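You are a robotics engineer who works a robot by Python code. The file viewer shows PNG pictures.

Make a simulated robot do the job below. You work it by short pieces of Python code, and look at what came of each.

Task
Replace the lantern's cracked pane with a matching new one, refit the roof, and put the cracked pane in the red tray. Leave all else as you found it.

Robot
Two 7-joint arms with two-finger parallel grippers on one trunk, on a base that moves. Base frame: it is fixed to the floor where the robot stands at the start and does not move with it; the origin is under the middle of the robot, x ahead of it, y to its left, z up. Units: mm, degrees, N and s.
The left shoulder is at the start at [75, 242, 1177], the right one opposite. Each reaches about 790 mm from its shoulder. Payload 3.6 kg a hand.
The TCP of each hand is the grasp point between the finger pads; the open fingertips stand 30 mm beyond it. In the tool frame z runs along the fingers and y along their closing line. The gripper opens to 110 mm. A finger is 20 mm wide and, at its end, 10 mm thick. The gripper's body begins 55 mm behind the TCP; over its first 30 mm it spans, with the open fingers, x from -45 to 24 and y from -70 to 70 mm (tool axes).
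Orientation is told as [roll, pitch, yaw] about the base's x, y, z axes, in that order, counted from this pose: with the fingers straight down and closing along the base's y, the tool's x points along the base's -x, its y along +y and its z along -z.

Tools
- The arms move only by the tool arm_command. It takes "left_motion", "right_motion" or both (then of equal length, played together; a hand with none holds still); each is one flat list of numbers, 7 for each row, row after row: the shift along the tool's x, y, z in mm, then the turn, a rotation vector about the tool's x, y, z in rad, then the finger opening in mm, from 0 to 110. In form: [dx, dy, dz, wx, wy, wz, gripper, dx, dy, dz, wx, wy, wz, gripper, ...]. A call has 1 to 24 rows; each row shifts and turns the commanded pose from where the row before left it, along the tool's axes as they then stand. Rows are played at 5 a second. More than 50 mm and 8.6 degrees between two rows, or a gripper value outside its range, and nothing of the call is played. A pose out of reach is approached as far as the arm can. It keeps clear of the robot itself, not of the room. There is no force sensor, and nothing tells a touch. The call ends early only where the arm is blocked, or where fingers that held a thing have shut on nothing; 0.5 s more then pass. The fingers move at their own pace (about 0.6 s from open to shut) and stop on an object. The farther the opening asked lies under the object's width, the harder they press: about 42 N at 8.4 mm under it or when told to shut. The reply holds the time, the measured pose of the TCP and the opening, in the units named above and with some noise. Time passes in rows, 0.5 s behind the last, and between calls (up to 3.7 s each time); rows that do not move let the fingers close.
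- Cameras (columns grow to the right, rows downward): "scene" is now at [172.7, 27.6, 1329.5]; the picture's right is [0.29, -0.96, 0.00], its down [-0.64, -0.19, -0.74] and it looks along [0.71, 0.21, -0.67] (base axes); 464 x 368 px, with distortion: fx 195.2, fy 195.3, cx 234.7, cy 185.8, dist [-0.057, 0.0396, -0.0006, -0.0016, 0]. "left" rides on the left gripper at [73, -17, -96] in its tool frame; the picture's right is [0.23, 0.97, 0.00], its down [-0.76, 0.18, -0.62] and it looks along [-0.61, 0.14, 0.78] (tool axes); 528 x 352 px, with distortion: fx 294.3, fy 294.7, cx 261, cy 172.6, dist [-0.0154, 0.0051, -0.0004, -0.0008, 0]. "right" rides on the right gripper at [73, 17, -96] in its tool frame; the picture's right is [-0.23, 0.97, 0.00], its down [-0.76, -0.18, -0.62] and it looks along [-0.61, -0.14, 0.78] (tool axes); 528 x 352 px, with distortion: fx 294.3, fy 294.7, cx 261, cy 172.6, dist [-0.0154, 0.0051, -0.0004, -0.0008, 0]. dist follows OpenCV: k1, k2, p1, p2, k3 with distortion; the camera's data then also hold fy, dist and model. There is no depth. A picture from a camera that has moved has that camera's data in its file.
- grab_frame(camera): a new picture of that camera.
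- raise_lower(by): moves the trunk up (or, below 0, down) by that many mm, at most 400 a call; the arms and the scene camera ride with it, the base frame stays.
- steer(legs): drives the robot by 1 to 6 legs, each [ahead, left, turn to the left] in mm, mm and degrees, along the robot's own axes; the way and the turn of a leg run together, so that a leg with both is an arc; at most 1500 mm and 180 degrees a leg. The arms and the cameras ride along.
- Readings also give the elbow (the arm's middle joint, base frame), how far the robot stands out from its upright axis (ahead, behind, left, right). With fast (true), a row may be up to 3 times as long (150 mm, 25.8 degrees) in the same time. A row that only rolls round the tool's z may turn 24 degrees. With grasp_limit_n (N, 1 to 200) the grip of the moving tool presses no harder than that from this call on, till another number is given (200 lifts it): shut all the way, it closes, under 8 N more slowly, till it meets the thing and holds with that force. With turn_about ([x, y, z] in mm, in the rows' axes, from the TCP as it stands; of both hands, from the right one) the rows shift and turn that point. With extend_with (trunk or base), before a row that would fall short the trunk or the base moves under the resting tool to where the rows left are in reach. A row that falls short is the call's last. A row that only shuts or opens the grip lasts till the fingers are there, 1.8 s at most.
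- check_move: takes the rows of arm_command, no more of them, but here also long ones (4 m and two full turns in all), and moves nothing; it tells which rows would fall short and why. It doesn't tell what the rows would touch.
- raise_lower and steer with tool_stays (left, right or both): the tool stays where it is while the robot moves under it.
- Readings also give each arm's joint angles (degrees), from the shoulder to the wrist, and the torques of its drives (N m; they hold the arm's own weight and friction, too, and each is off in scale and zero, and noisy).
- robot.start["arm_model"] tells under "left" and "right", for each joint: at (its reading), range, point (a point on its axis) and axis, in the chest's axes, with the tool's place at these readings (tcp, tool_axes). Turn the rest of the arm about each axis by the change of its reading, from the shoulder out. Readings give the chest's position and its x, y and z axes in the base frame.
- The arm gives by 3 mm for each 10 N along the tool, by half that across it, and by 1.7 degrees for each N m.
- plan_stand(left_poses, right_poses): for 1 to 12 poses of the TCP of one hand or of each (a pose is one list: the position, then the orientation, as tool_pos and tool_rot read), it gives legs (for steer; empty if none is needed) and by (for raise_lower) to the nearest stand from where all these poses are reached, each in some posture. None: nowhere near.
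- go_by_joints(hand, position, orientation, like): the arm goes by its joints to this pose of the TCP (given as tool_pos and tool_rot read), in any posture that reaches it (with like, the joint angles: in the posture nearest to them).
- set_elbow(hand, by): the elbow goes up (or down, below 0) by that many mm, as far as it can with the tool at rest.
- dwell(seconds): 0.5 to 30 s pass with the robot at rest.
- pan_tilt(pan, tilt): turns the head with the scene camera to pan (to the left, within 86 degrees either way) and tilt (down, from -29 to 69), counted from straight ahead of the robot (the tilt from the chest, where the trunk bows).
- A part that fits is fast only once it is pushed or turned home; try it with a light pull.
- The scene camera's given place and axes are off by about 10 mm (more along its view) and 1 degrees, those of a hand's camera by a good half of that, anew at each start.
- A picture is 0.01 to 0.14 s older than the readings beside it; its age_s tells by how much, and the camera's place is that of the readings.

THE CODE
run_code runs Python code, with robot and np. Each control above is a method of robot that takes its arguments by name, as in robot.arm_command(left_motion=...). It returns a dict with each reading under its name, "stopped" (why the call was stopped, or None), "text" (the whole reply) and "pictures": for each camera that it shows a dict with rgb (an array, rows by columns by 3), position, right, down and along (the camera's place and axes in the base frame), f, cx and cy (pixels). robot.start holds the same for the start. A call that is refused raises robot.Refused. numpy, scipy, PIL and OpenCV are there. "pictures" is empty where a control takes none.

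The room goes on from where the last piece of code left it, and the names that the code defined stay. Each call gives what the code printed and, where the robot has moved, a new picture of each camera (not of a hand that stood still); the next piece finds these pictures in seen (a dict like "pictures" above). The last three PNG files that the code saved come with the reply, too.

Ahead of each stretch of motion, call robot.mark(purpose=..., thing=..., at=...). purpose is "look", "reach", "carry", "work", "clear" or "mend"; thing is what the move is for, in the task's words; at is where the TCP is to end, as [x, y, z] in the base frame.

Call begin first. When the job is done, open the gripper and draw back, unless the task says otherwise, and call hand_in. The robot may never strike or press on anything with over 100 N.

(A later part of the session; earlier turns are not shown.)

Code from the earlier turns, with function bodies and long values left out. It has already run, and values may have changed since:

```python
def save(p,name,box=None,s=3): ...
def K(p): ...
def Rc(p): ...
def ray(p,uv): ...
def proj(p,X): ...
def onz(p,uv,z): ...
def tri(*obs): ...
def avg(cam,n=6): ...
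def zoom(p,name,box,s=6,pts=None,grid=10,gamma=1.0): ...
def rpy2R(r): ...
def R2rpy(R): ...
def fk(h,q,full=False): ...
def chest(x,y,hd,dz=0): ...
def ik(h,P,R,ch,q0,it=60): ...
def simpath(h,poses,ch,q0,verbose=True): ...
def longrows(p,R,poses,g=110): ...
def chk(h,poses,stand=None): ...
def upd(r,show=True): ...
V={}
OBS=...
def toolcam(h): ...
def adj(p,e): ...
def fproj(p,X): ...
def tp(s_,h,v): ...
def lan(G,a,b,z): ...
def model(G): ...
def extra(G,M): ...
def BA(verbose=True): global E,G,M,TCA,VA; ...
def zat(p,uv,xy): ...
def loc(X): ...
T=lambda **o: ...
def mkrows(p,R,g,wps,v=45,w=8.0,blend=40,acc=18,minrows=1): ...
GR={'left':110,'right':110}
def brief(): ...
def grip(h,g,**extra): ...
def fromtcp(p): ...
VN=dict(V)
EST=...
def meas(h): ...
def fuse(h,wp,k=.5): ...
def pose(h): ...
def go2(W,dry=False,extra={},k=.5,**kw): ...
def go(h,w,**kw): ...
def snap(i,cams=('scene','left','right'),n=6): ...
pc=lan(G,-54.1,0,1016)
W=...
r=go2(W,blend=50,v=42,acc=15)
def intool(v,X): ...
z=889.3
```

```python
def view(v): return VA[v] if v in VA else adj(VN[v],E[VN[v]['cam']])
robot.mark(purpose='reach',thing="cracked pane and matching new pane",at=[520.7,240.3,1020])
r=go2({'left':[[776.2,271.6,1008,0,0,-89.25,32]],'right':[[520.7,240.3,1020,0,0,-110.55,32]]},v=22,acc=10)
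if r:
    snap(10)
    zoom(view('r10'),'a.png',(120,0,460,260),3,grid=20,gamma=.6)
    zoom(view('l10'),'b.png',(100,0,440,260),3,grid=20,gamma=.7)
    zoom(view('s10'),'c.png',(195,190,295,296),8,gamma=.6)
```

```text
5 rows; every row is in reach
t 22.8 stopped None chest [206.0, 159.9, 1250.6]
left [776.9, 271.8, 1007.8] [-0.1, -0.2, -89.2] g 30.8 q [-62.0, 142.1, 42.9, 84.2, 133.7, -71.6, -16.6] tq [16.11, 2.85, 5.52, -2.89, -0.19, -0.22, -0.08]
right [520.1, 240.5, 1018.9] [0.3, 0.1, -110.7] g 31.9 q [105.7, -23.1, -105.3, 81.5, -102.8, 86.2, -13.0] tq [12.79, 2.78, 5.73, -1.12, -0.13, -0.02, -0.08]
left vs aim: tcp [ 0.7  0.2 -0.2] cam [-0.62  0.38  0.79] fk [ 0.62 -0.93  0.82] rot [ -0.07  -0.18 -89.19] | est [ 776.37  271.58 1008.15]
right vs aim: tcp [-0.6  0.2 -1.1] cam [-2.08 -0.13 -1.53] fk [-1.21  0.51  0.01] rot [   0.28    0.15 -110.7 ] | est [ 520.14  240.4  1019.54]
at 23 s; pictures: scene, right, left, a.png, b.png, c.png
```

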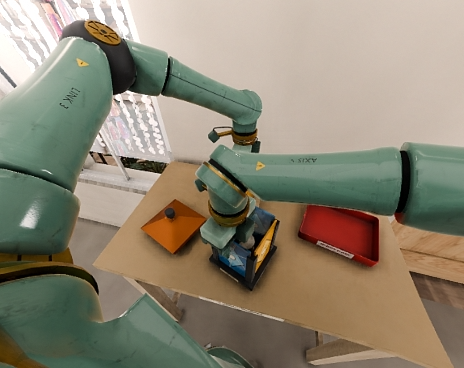

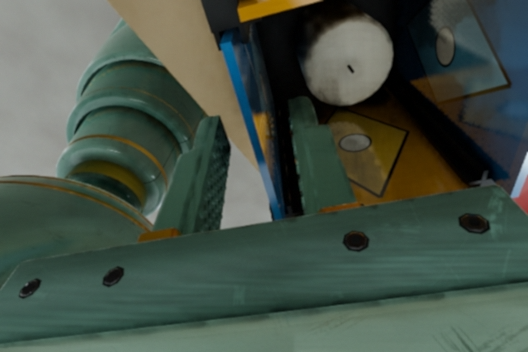

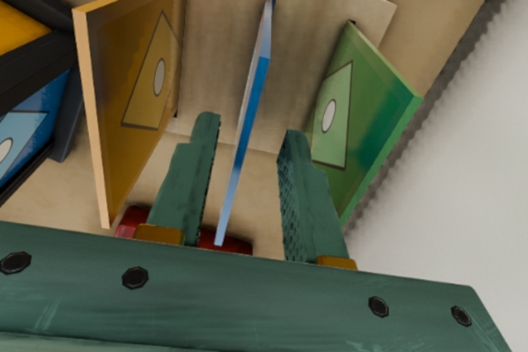

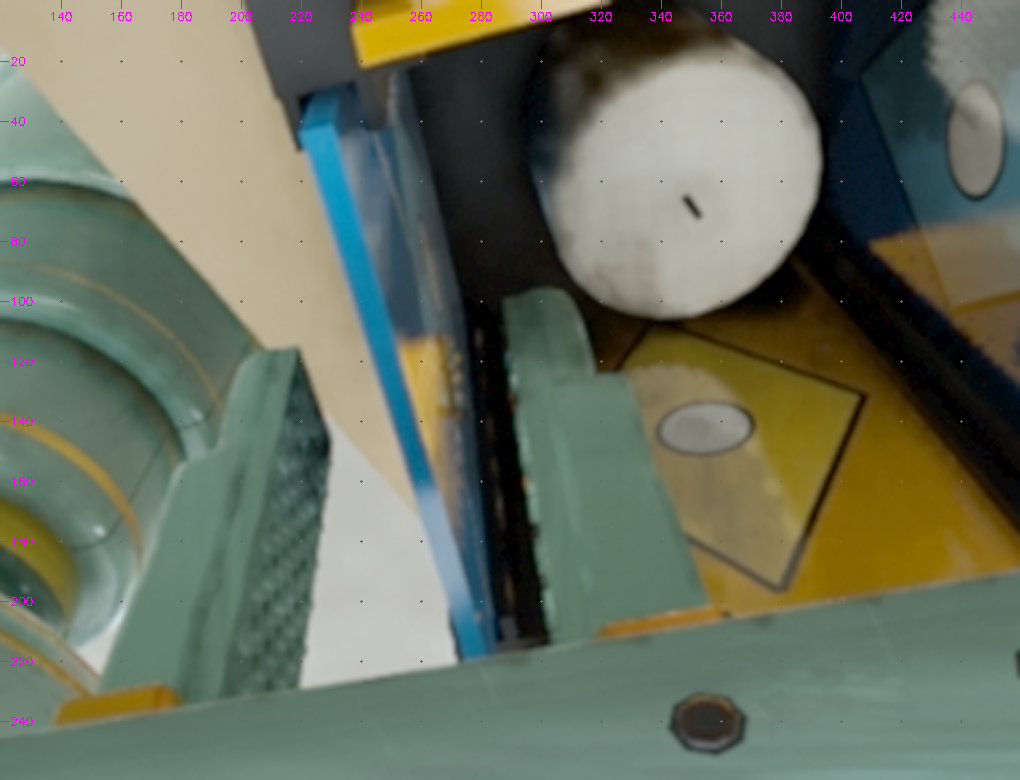

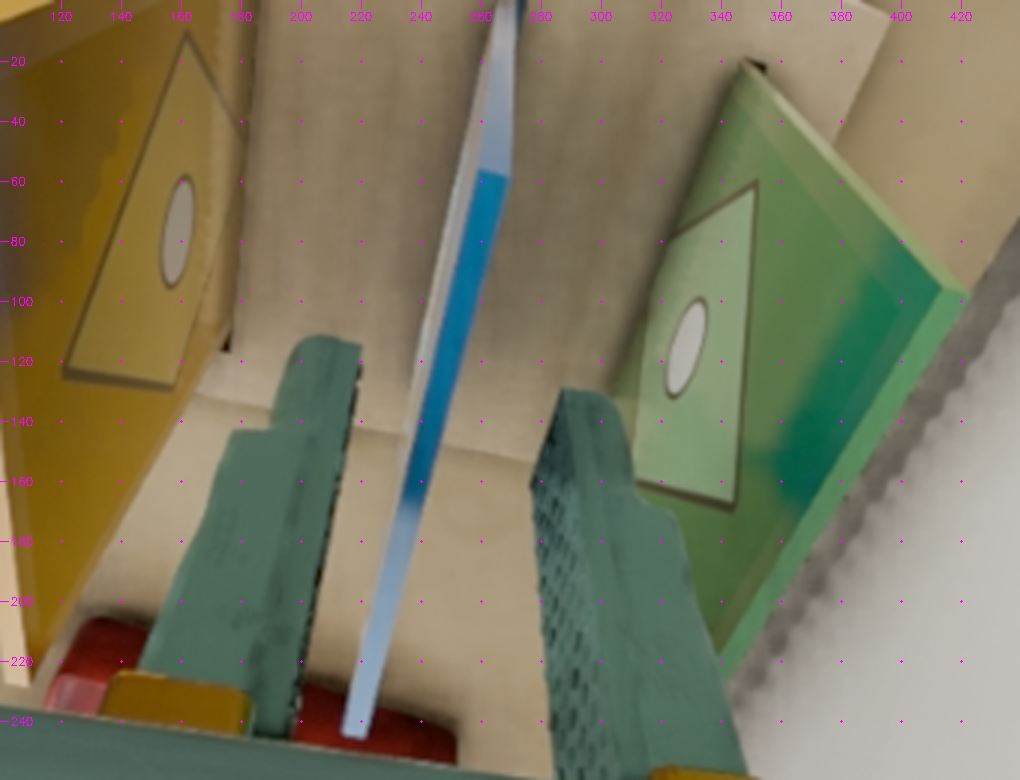

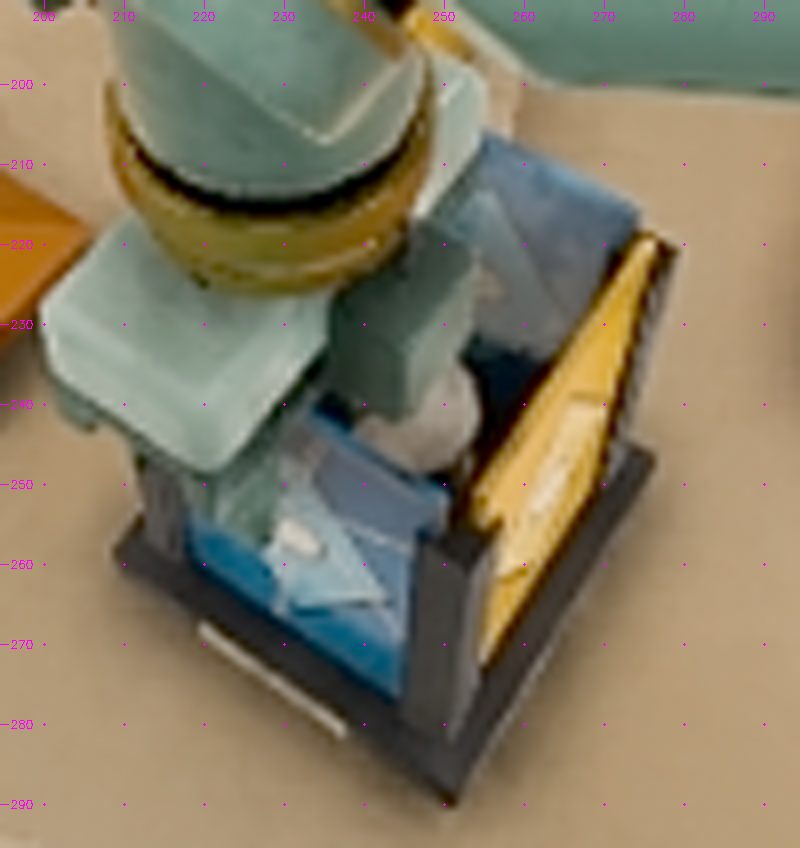

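```python
def tz(h,uv,z):
    o,d=ray(TCA[h],uv);return o+d*(z-o[2])/d[2]
def ty(h,uv,y):
    o,d=ray(TCA[h],uv);return o+d*(y-o[1])/d[1]
def tx(h,uv,x):
    o,d=ray(TCA[h],uv);return o+d*(x-o[0])/d[0]
print([tz('right',u,1.5) for u in[(220,42.5),(230.7,40.3),(272.5,215),(280.5,213)]])
print([tz('left',u,1.8) for u in[(259.3,56.2),(269.8,58.8),(213.3,245.3),(222,246)]])
zoom(view('r10'),'a.png',(195,0,275,70),12,gamma=.5)
zoom(view('r9'),'b.png',(250,135,310,185),14,gamma=.5)
zoom(view('r9'),'c.png',(400,105,460,155),14,gamma=.5)
```

```text
[array([47.5 , -0.45,  1.5 ]), array([47.33,  3.04,  1.5 ]), array([-34.1 ,  -0.93,   1.5 ]), array([-33.65,   3.12,   1.5 ])]
[array([47.64, -6.95,  1.8 ]), array([47.65, -3.53,  1.8 ]), array([-50.32,  -7.82,   1.8 ]), array([-49.86,  -3.36,   1.8 ])]
at 23 s; pictures: a.png, b.png, c.png
```

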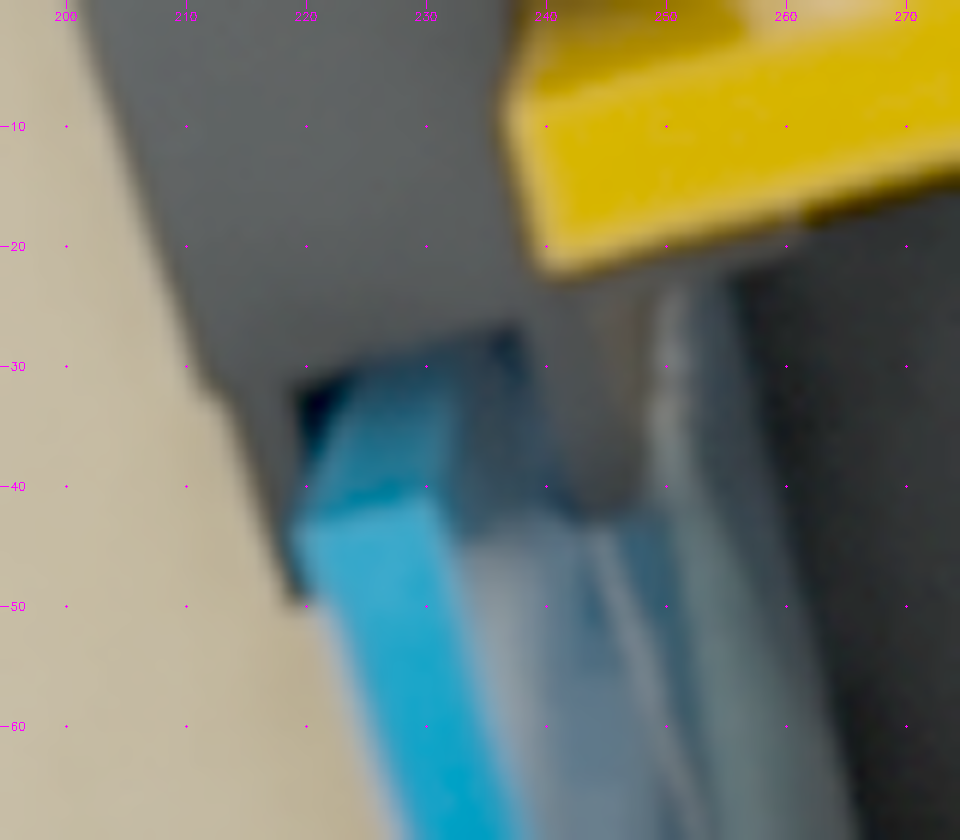

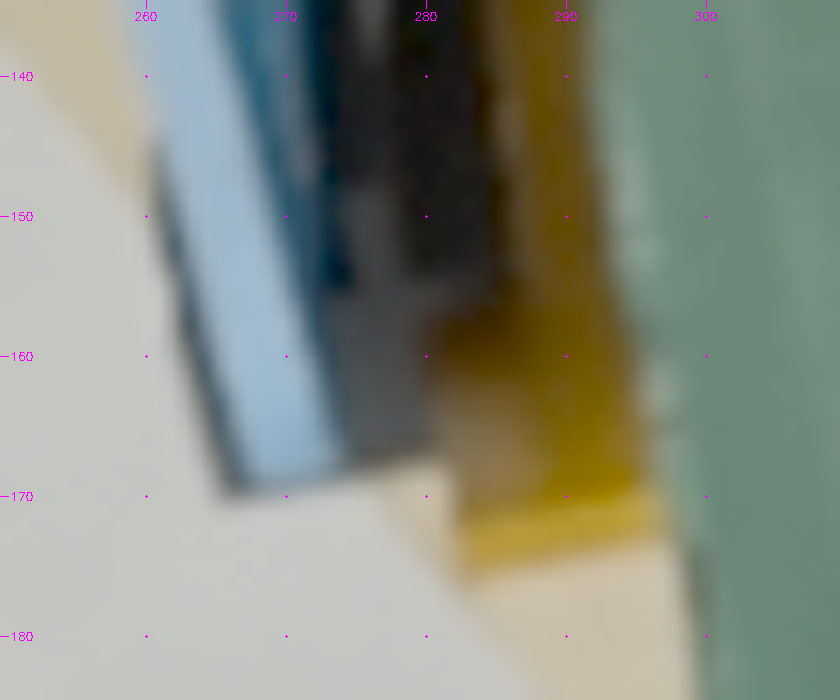

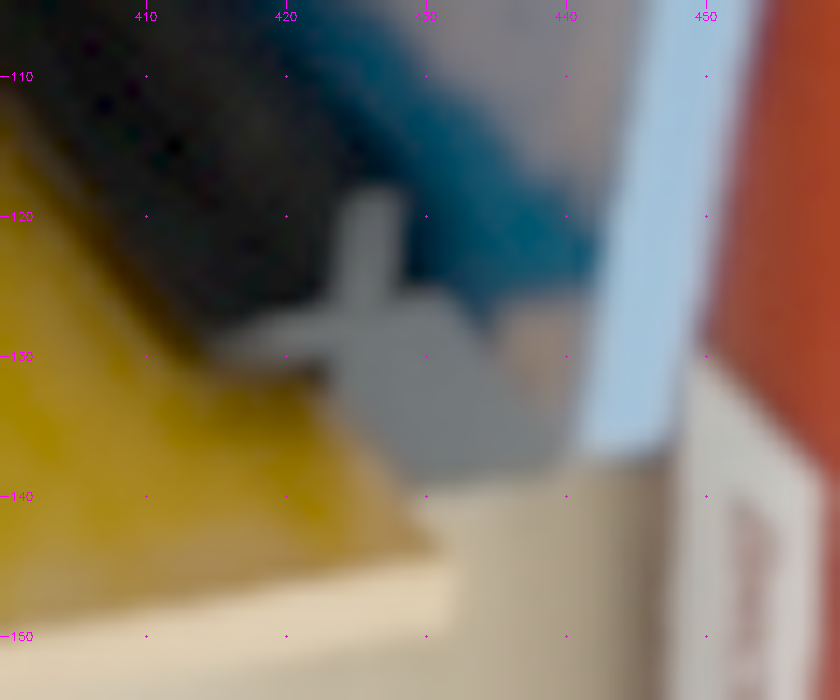

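```python
robot.mark(purpose='reach',thing="cracked pane and matching new pane",at=[520.9,240.1,1019.5])
r=upd(robot.arm_command(left_motion=[0,0,0,0,0,0,0],right_motion=[0,0,0,0,0,0,0],grasp_limit_n=28),False);GR['left']=GR['right']=0;brief()
snap(11)
zoom(view('r11'),'a.png',(120,0,460,260),3,grid=20,gamma=.6)
zoom(view('l11'),'b.png',(100,0,440,260),3,grid=20,gamma=.7)
```

```text
t 24.8 stopped None chest [206.0, 159.9, 1250.6]
left [777.9, 271.4, 1007.7] [-0.2, -0.2, -89.2] g 3.3 q [-62.2, 142.2, 42.9, 83.8, 134.0, -71.8, -16.9] tq [14.91, 3.27, 5.09, -3.21, -0.1, -0.2, -0.13]
right [520.7, 240.4, 1019.9] [0.2, 0.1, -110.5] g 3.0 q [105.7, -23.1, -105.3, 81.3, -102.6, 86.2, -13.4] tq [12.09, 1.97, 5.37, -0.76, 0.21, 0.22, -0.01]
at 25 s; pictures: scene, right, left, a.png, b.png
```

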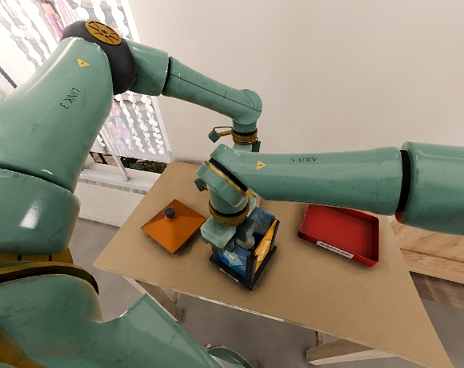

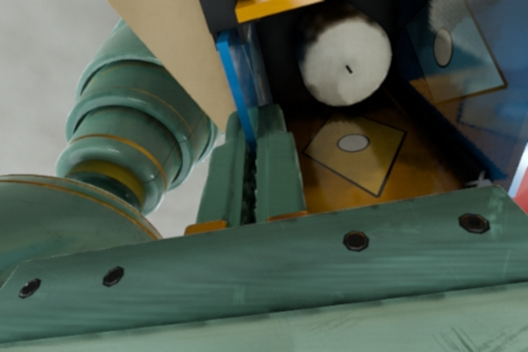

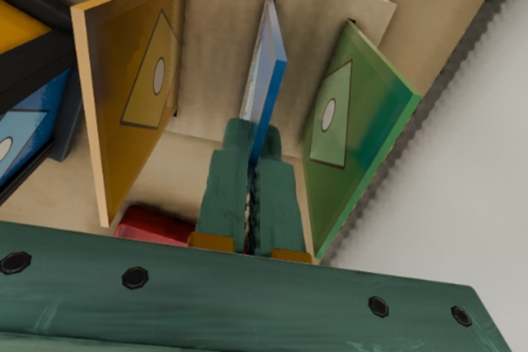

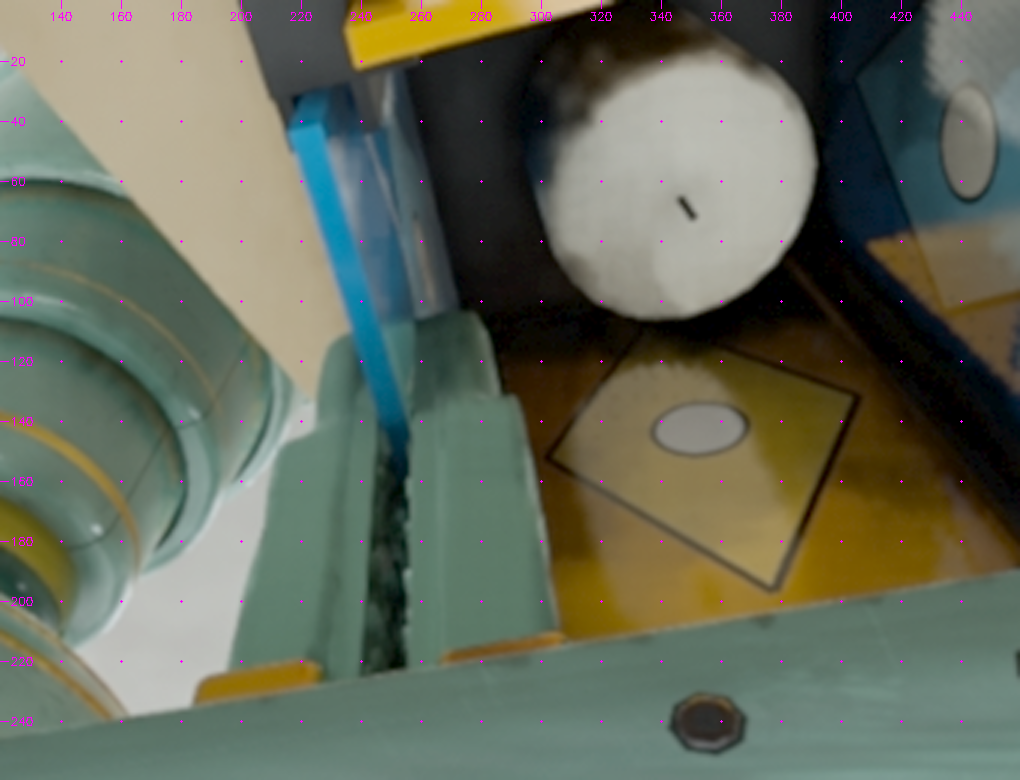

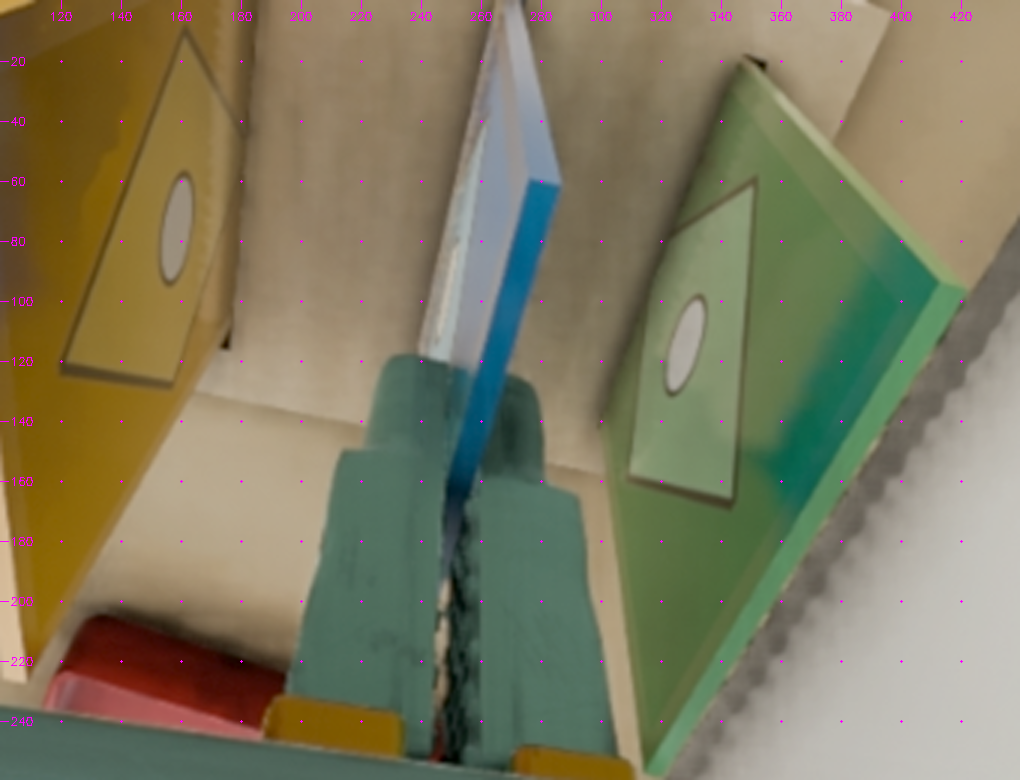

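```python
robot.mark(purpose='work',thing="cracked pane",at=[521,240,1190])
r=go2({'left':[[776.4,271.6,1053,0,0,-89.2,0]],'right':[[521.0,240.0,1065,0.1,0.05,-110.6,0]]},v=14,acc=6,k=.3)
snap(12)
zoom(view('r12'),'a.png',(120,0,460,260),3,grid=20,gamma=.6)
save(np.hstack([view(v)['rgb'][180:300,190:300] for v in('s8','s12')]),'b.png',None,5)
```

```text
6 rows; every row is in reach
t 26.5 stopped None chest [206.2, 159.9, 1250.6]
left [777.1, 271.3, 1052.3] [-0.1, -0.2, -89.2] g 3.3 q [-56.2, 141.6, 42.8, 85.1, 138.5, -77.4, -15.6] tq [15.17, 3.8, 5.72, -3.61, -0.14, -0.23, -0.15]
right [522.1, 240.7, 1065.1] [0.1, 0.1, -110.6] g 3.1 q [111.1, -22.1, -101.0, 81.5, -99.6, 90.5, -16.2] tq [12.59, 3.74, 5.82, -1.93, -0.17, -0.11, -0.11]
left vs aim: tcp [ 0.7 -0.3 -0.7] cam [-1.8   0.24  0.91] fk [0.41 0.41 1.62] rot [ -0.12  -0.16 -89.2 ] | est [ 776.4   271.6  1053.08]
right vs aim: tcp [1.1 0.7 0.1] cam [ 0.4   0.72 -0.82] fk [-0.36  0.96  1.56] rot [   0.09    0.13 -110.65] | est [ 521.17  240.23 1065.07]
at 27 s; pictures: scene, right, left, a.png, b.png
```

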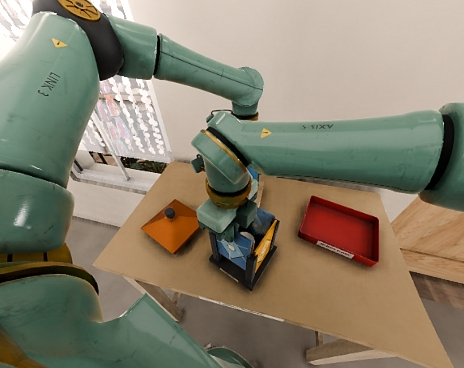

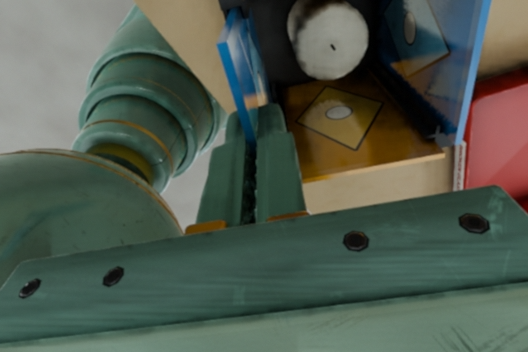

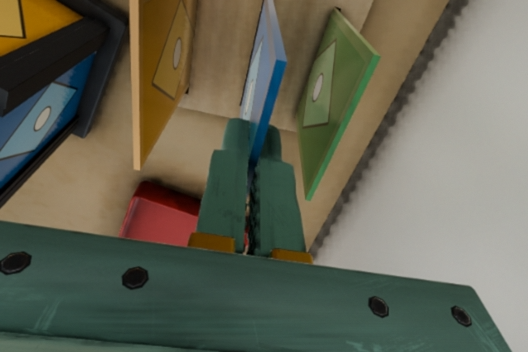

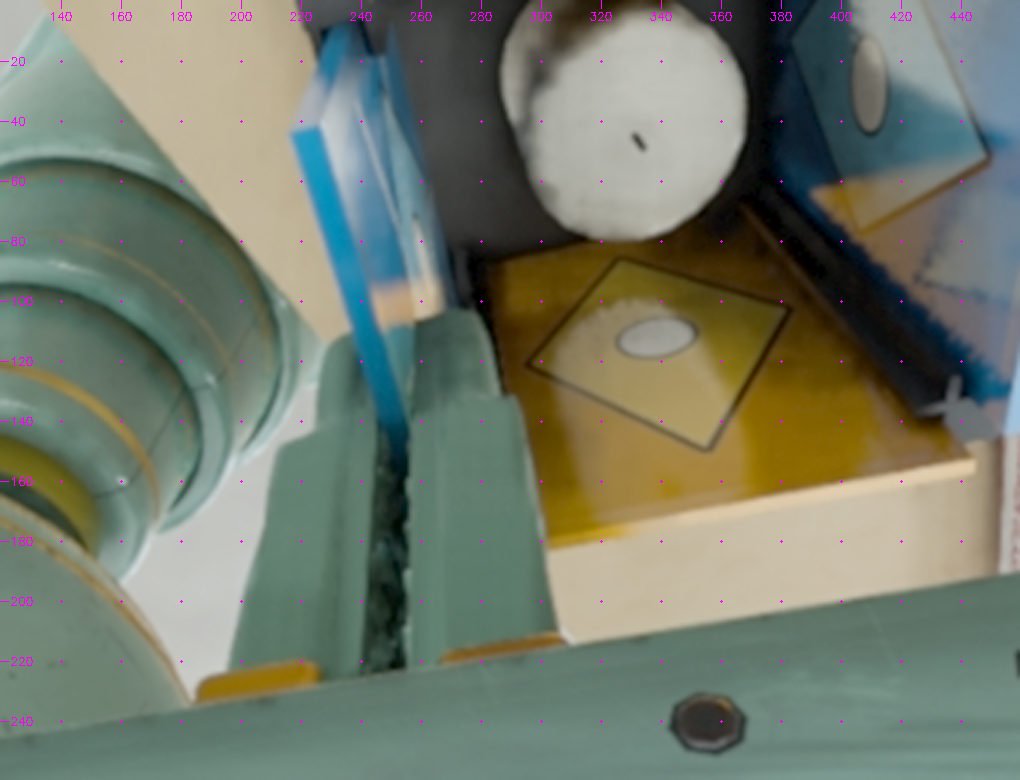

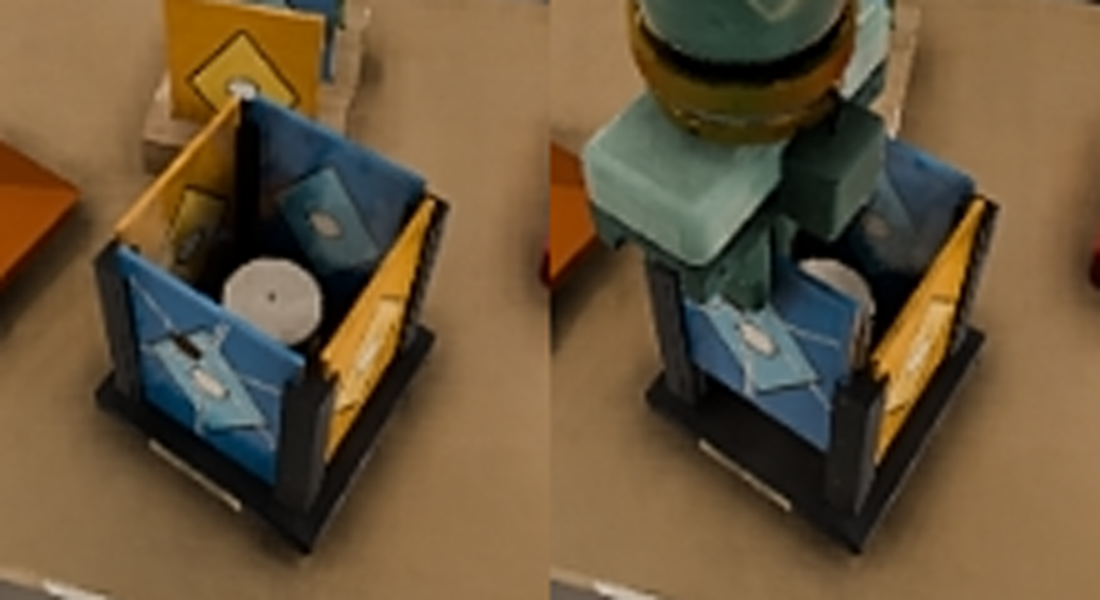

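```python
def camat(h,ps):
    R=rpy2R(ps[3:6]);q=dict(TCA[h]);q['position']=np.array(ps[:3])+R@TCA[h]['position']
    for k in('right','down','along'):q[k]=R@TCA[h][k]
    return q
X=np.array([lan(G,-55.2,50,1006),lan(G,-55.2,-50,1006),lan(G,-55.2,50,1030)])
for ps in [(470,50,1130,0,0,15),(470,60,1130,0,0,0),(480,70,1150,0,0,0),(480,70,1160,0,0,10),(500,70,1160,0,0,15),(470,80,1130,0,0,10),(490,40,1130,15,0,0),(490,50,1120,20,0,-10),(490,50,1110,25,0,-12)]:
    print(ps,fproj(camat('right',ps),X).round().tolist(),chk('right',[[521,240,1195,0,0,-110.6],list(ps)])[:120])
print(fproj(camat('left',(521,240,1168,0,0,-110.5)),X),fproj(TCA['left'],np.array([[-50,0,152],[47,0,152],[0,0,152]])))
print(chk('left',[[776.4,271.6,1195,0,0,-89.2],[521,240,1195,0,0,-110.5],[521,240,1020,0,0,-110.5]]))
```

```text
(470, 50, 1130, 0, 0, 15) [[517.0, 146.0], [431.0, 108.0], [536.0, 161.0]] every row is in reach
(470, 60, 1130, 0, 0, 0) [[561.0, 80.0], [441.0, 64.0], [588.0, 93.0]] every row is in reach
(480, 70, 1150, 0, 0, 0) [[533.0, 62.0], [417.0, 46.0], [556.0, 73.0]] every row is in reach
(480, 70, 1160, 0, 0, 10) [[496.0, 101.0], [403.0, 69.0], [513.0, 113.0]] every row is in reach
(500, 70, 1160, 0, 0, 15) [[492.0, 100.0], [405.0, 58.0], [509.0, 112.0]] every row is in reach
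(470, 80, 1130, 0, 0, 10) [[501.0, 127.0], [402.0, 96.0], [520.0, 143.0]] every row is in reach
(490, 40, 1130, 15, 0, 0) [[492.0, 39.0], [401.0, 30.0], [517.0, 45.0]] every row is in reach
(490, 50, 1120, 20, 0, -10) [[476.0, -9.0], [377.0, 3.0], [504.0, -7.0]] every row is in reach
(490, 50, 1110, 25, 0, -12) [[458.0, -17.0], [364.0, -0.0], [486.0, -17.0]] every row is in reach
[[269.1  -13.54]
 [242.44 107.05]
 [270.11  -8.9 ]] [[241.44 112.15]
 [267.98  -6.67]
 [253.52  58.03]]
left hand would fall short: row 2, 3 (row 2: the arm would meet the other arm; short by 113.0 mm and 9.0 degrees; the last pose is in reach with the trunk moved by -200.0 mm; with extend_with the robot looks for a place from which the rows are in reach)
at 27 s; pictures: scene
```

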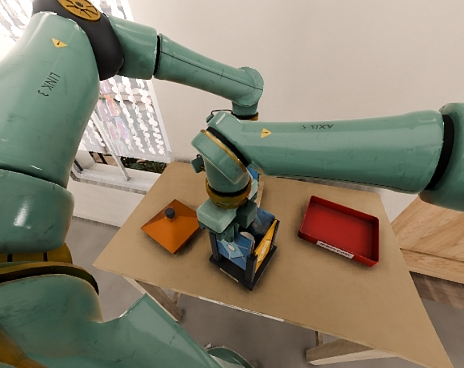

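```python
robot.mark(purpose='work',thing="cracked pane",at=[521,240,1170])
r=go2({'left':[[776.4,271.6,1190,0,0,-89.2,0]],'right':[[521.0,240.0,1170,0.1,0.05,-110.6,0]]},v=30,acc=12,k=.3)
snap(13)
zoom(view('r13'),'a.png',(200,0,420,160),5,grid=10,gamma=.6)
zoom(view('s13'),'b.png',(180,150,300,296),7,gamma=.6)
```

```text
7 rows; every row is in reach
t 29.0 stopped None chest [206.3, 159.9, 1250.2]
left [776.7, 270.3, 1189.9] [-0.1, -0.2, -89.2] g 3.3 q [-47.6, 140.8, 53.7, 79.1, 151.7, -103.2, -7.1] tq [15.58, 5.27, 5.88, -4.03, -0.09, -0.26, -0.13]
right [520.1, 239.9, 1170.8] [0.2, 0.1, -110.6] g 3.1 q [122.2, -20.4, -91.8, 77.6, -95.2, 102.2, -24.9] tq [12.36, 6.08, 5.29, -3.16, -0.07, 0.02, -0.13]
left vs aim: tcp [ 0.3 -1.3 -0.1] cam [-1.08 -1.6  -1.23] fk [ 0.54 -1.86  0.56] rot [ -0.07  -0.13 -89.25] | est [ 776.4   271.15 1189.93]
right vs aim: tcp [-0.9 -0.1  0.8] cam [-0.38  0.85 -1.19] fk [-0.99  0.81  1.49] rot [   0.14    0.16 -110.61] | est [ 520.76  240.11 1170.14]
at 29 s; pictures: scene, right, left, a.png, b.png
```

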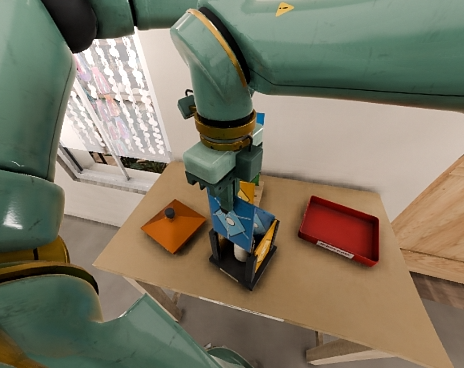

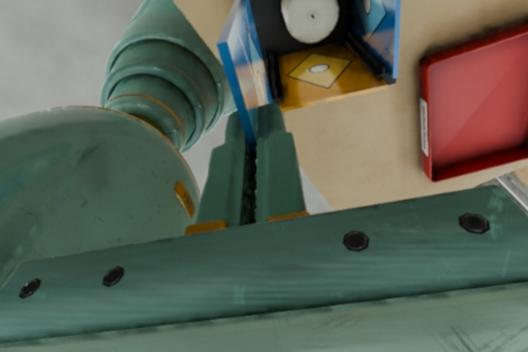

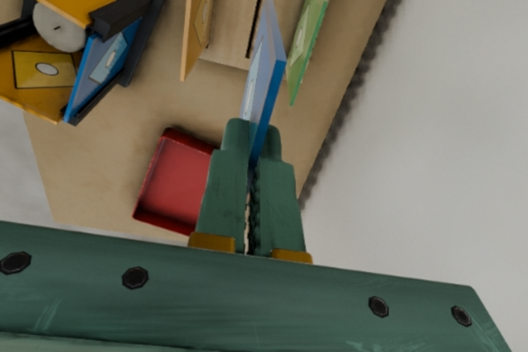

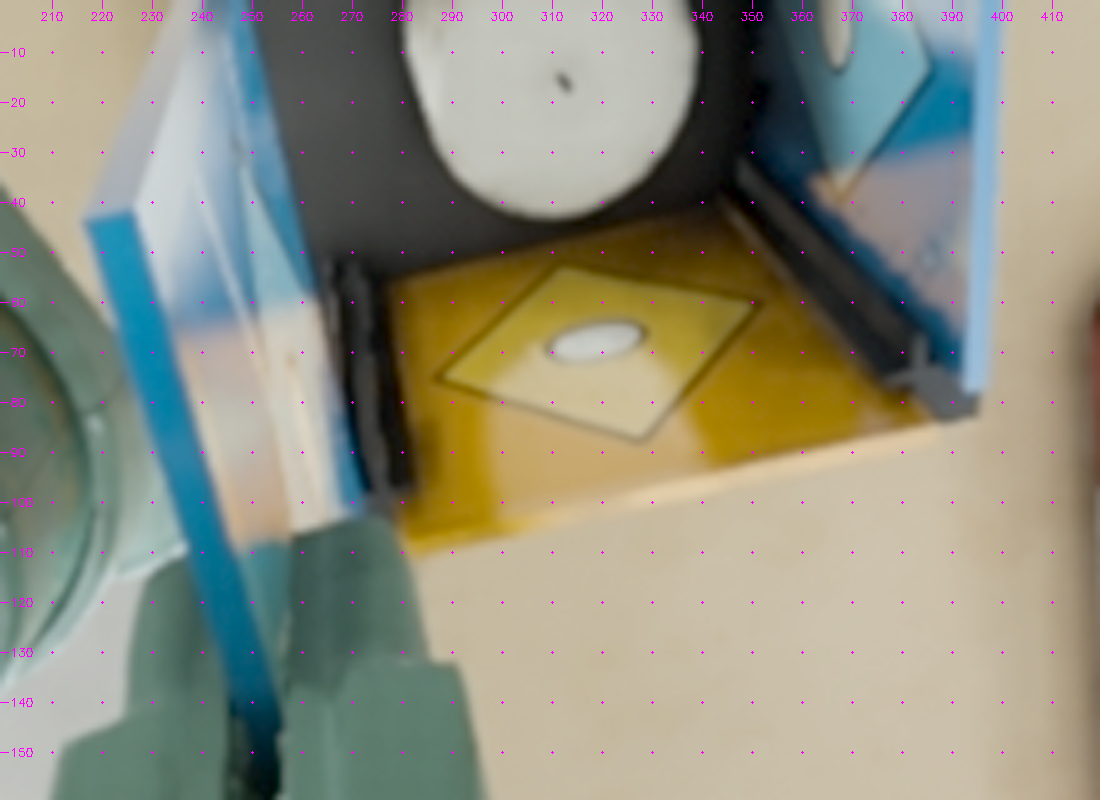

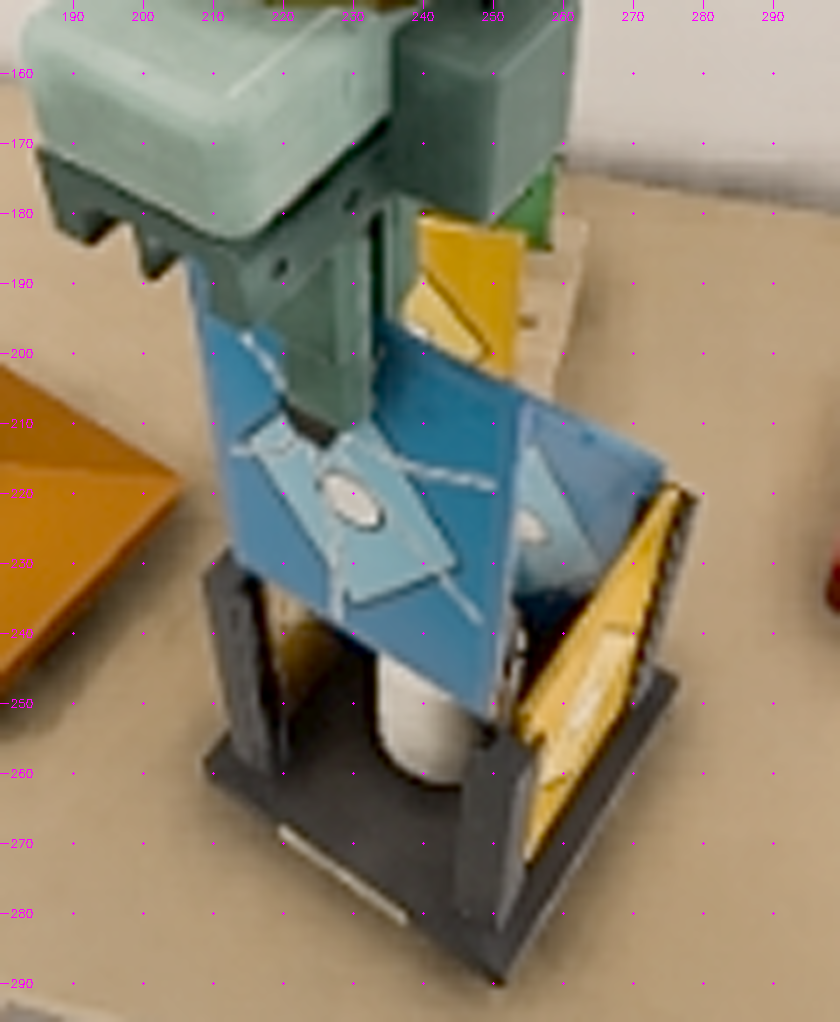

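```python
robot.mark(purpose='carry',thing="cracked pane",at=[480,50,1150])
r=go('right',[[520.8,240.1,1195,0,0,-110.6,0],[490,100,1190,0,0,-25,0],[480,50,1150,0,0,5,0]],v=46,w=8.2,acc=18,blend=30)
if r:
    snap(14)
    robot.mark(purpose='carry',thing="matching new pane",at=[521.2,241,1175])
    r=go('left',[[521.2,241,1196,0,0,-110.6,0],[521.2,241,1176,0,0,-110.6,0]],v=40,acc=12,blend=25)
    if r:
        snap(15)
        zoom(view('l15'),'a.png',(190,0,400,160),5,grid=10,gamma=.6)
        zoom(view('s15'),'b.png',(180,150,300,296),7,gamma=.6)
        zoom(view('r15'),'c.png',(340,0,528,190),6,gamma=.6)
```

```text
Traceback (most recent call last):
  File "code31", line 3, in <module>
    r=go('right',[[520.8,240.1,1195,0,0,-110.6,0],[490,100,1190,0,0,-25,0],[480,50,1150,0,0,5,0]],v=46,w=8.2,acc=18,blend=30)
TypeError: go() got multiple values for argument 'w'
at 29 s; pictures: none, as the robot has not moved
```

```python
def go(h,wps,**kw): return go2({h:wps},**kw)
robot.mark(purpose='carry',thing="cracked pane",at=[480,50,1150])
r=go('right',[[520.8,240.1,1195,0,0,-110.6,0],[490,100,1190,0,0,-25,0],[480,50,1150,0,0,5,0]],v=46,w=8.2,acc=18,blend=30)
if r:
    snap(14)
    robot.mark(purpose='carry',thing="matching new pane",at=[521.2,241,1175])
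    r=go('left',[[521.2,241,1196,0,0,-110.6,0],[521.2,241,1176,0,0,-110.6,0]],v=40,acc=12,blend=25)
    if r:
        snap(15)
        zoom(view('l15'),'a.png',(190,0,400,160),5,grid=10,gamma=.6)
        zoom(view('s15'),'b.png',(180,150,300,296),7,gamma=.6)
        zoom(view('r15'),'c.png',(340,0,528,190),6,gamma=.6)
```

```text
17 rows; every row is in reach
t 32.8 stopped None chest [206.3, 159.5, 1250.2]
left [776.6, 269.8, 1189.7] [-0.1, -0.2, -89.2] g 3.3 q [-47.6, 140.8, 53.7, 79.1, 151.7, -103.2, -7.1] tq [15.34, 5.24, 6.06, -4.16, -0.08, -0.35, -0.13]
right [480.2, 49.1, 1150.9] [0.1, 0.1, 4.8] g 3.1 q [121.5, 15.4, -97.1, 115.1, -95.9, 95.6, -137.8] tq [14.26, 1.12, 5.66, -2.73, -0.03, 0.11, -0.04]
right vs aim: tcp [ 0.2 -0.9  0.9] cam [-0.8  -1.8  -1.03] fk [-0.44 -0.75  0.85] rot [0.11 0.13 4.82] | est [ 479.89   49.46 1150.2 ]
11 rows; every row is in reach
t 35.6 stopped None chest [206.3, 158.8, 1250.0]
left [521.5, 241.8, 1175.0] [-0.3, 0.1, -110.6] g 3.3 q [-30.9, 133.5, 58.7, 135.7, 149.1, -89.0, 10.3] tq [9.48, 5.0, 4.75, -4.74, -0.1, -0.3, -0.11]
right [480.0, 49.4, 1151.1] [0.0, 0.1, 4.7] g 3.1 q [121.6, 15.4, -97.1, 115.1, -95.8, 95.6, -137.7] tq [13.59, 1.9, 5.7, -2.53, -0.09, 0.04, -0.08]
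left vs aim: tcp [ 0.3  0.8 -1. ] cam [-0.71  1.09 -0.94] fk [ 0.46 -0.28 -0.15] rot [  -0.26    0.04 -110.6 ] | est [ 521.24  241.3  1175.61]
at 36 s; pictures: scene, right, left, a.png, b.png, c.png
```

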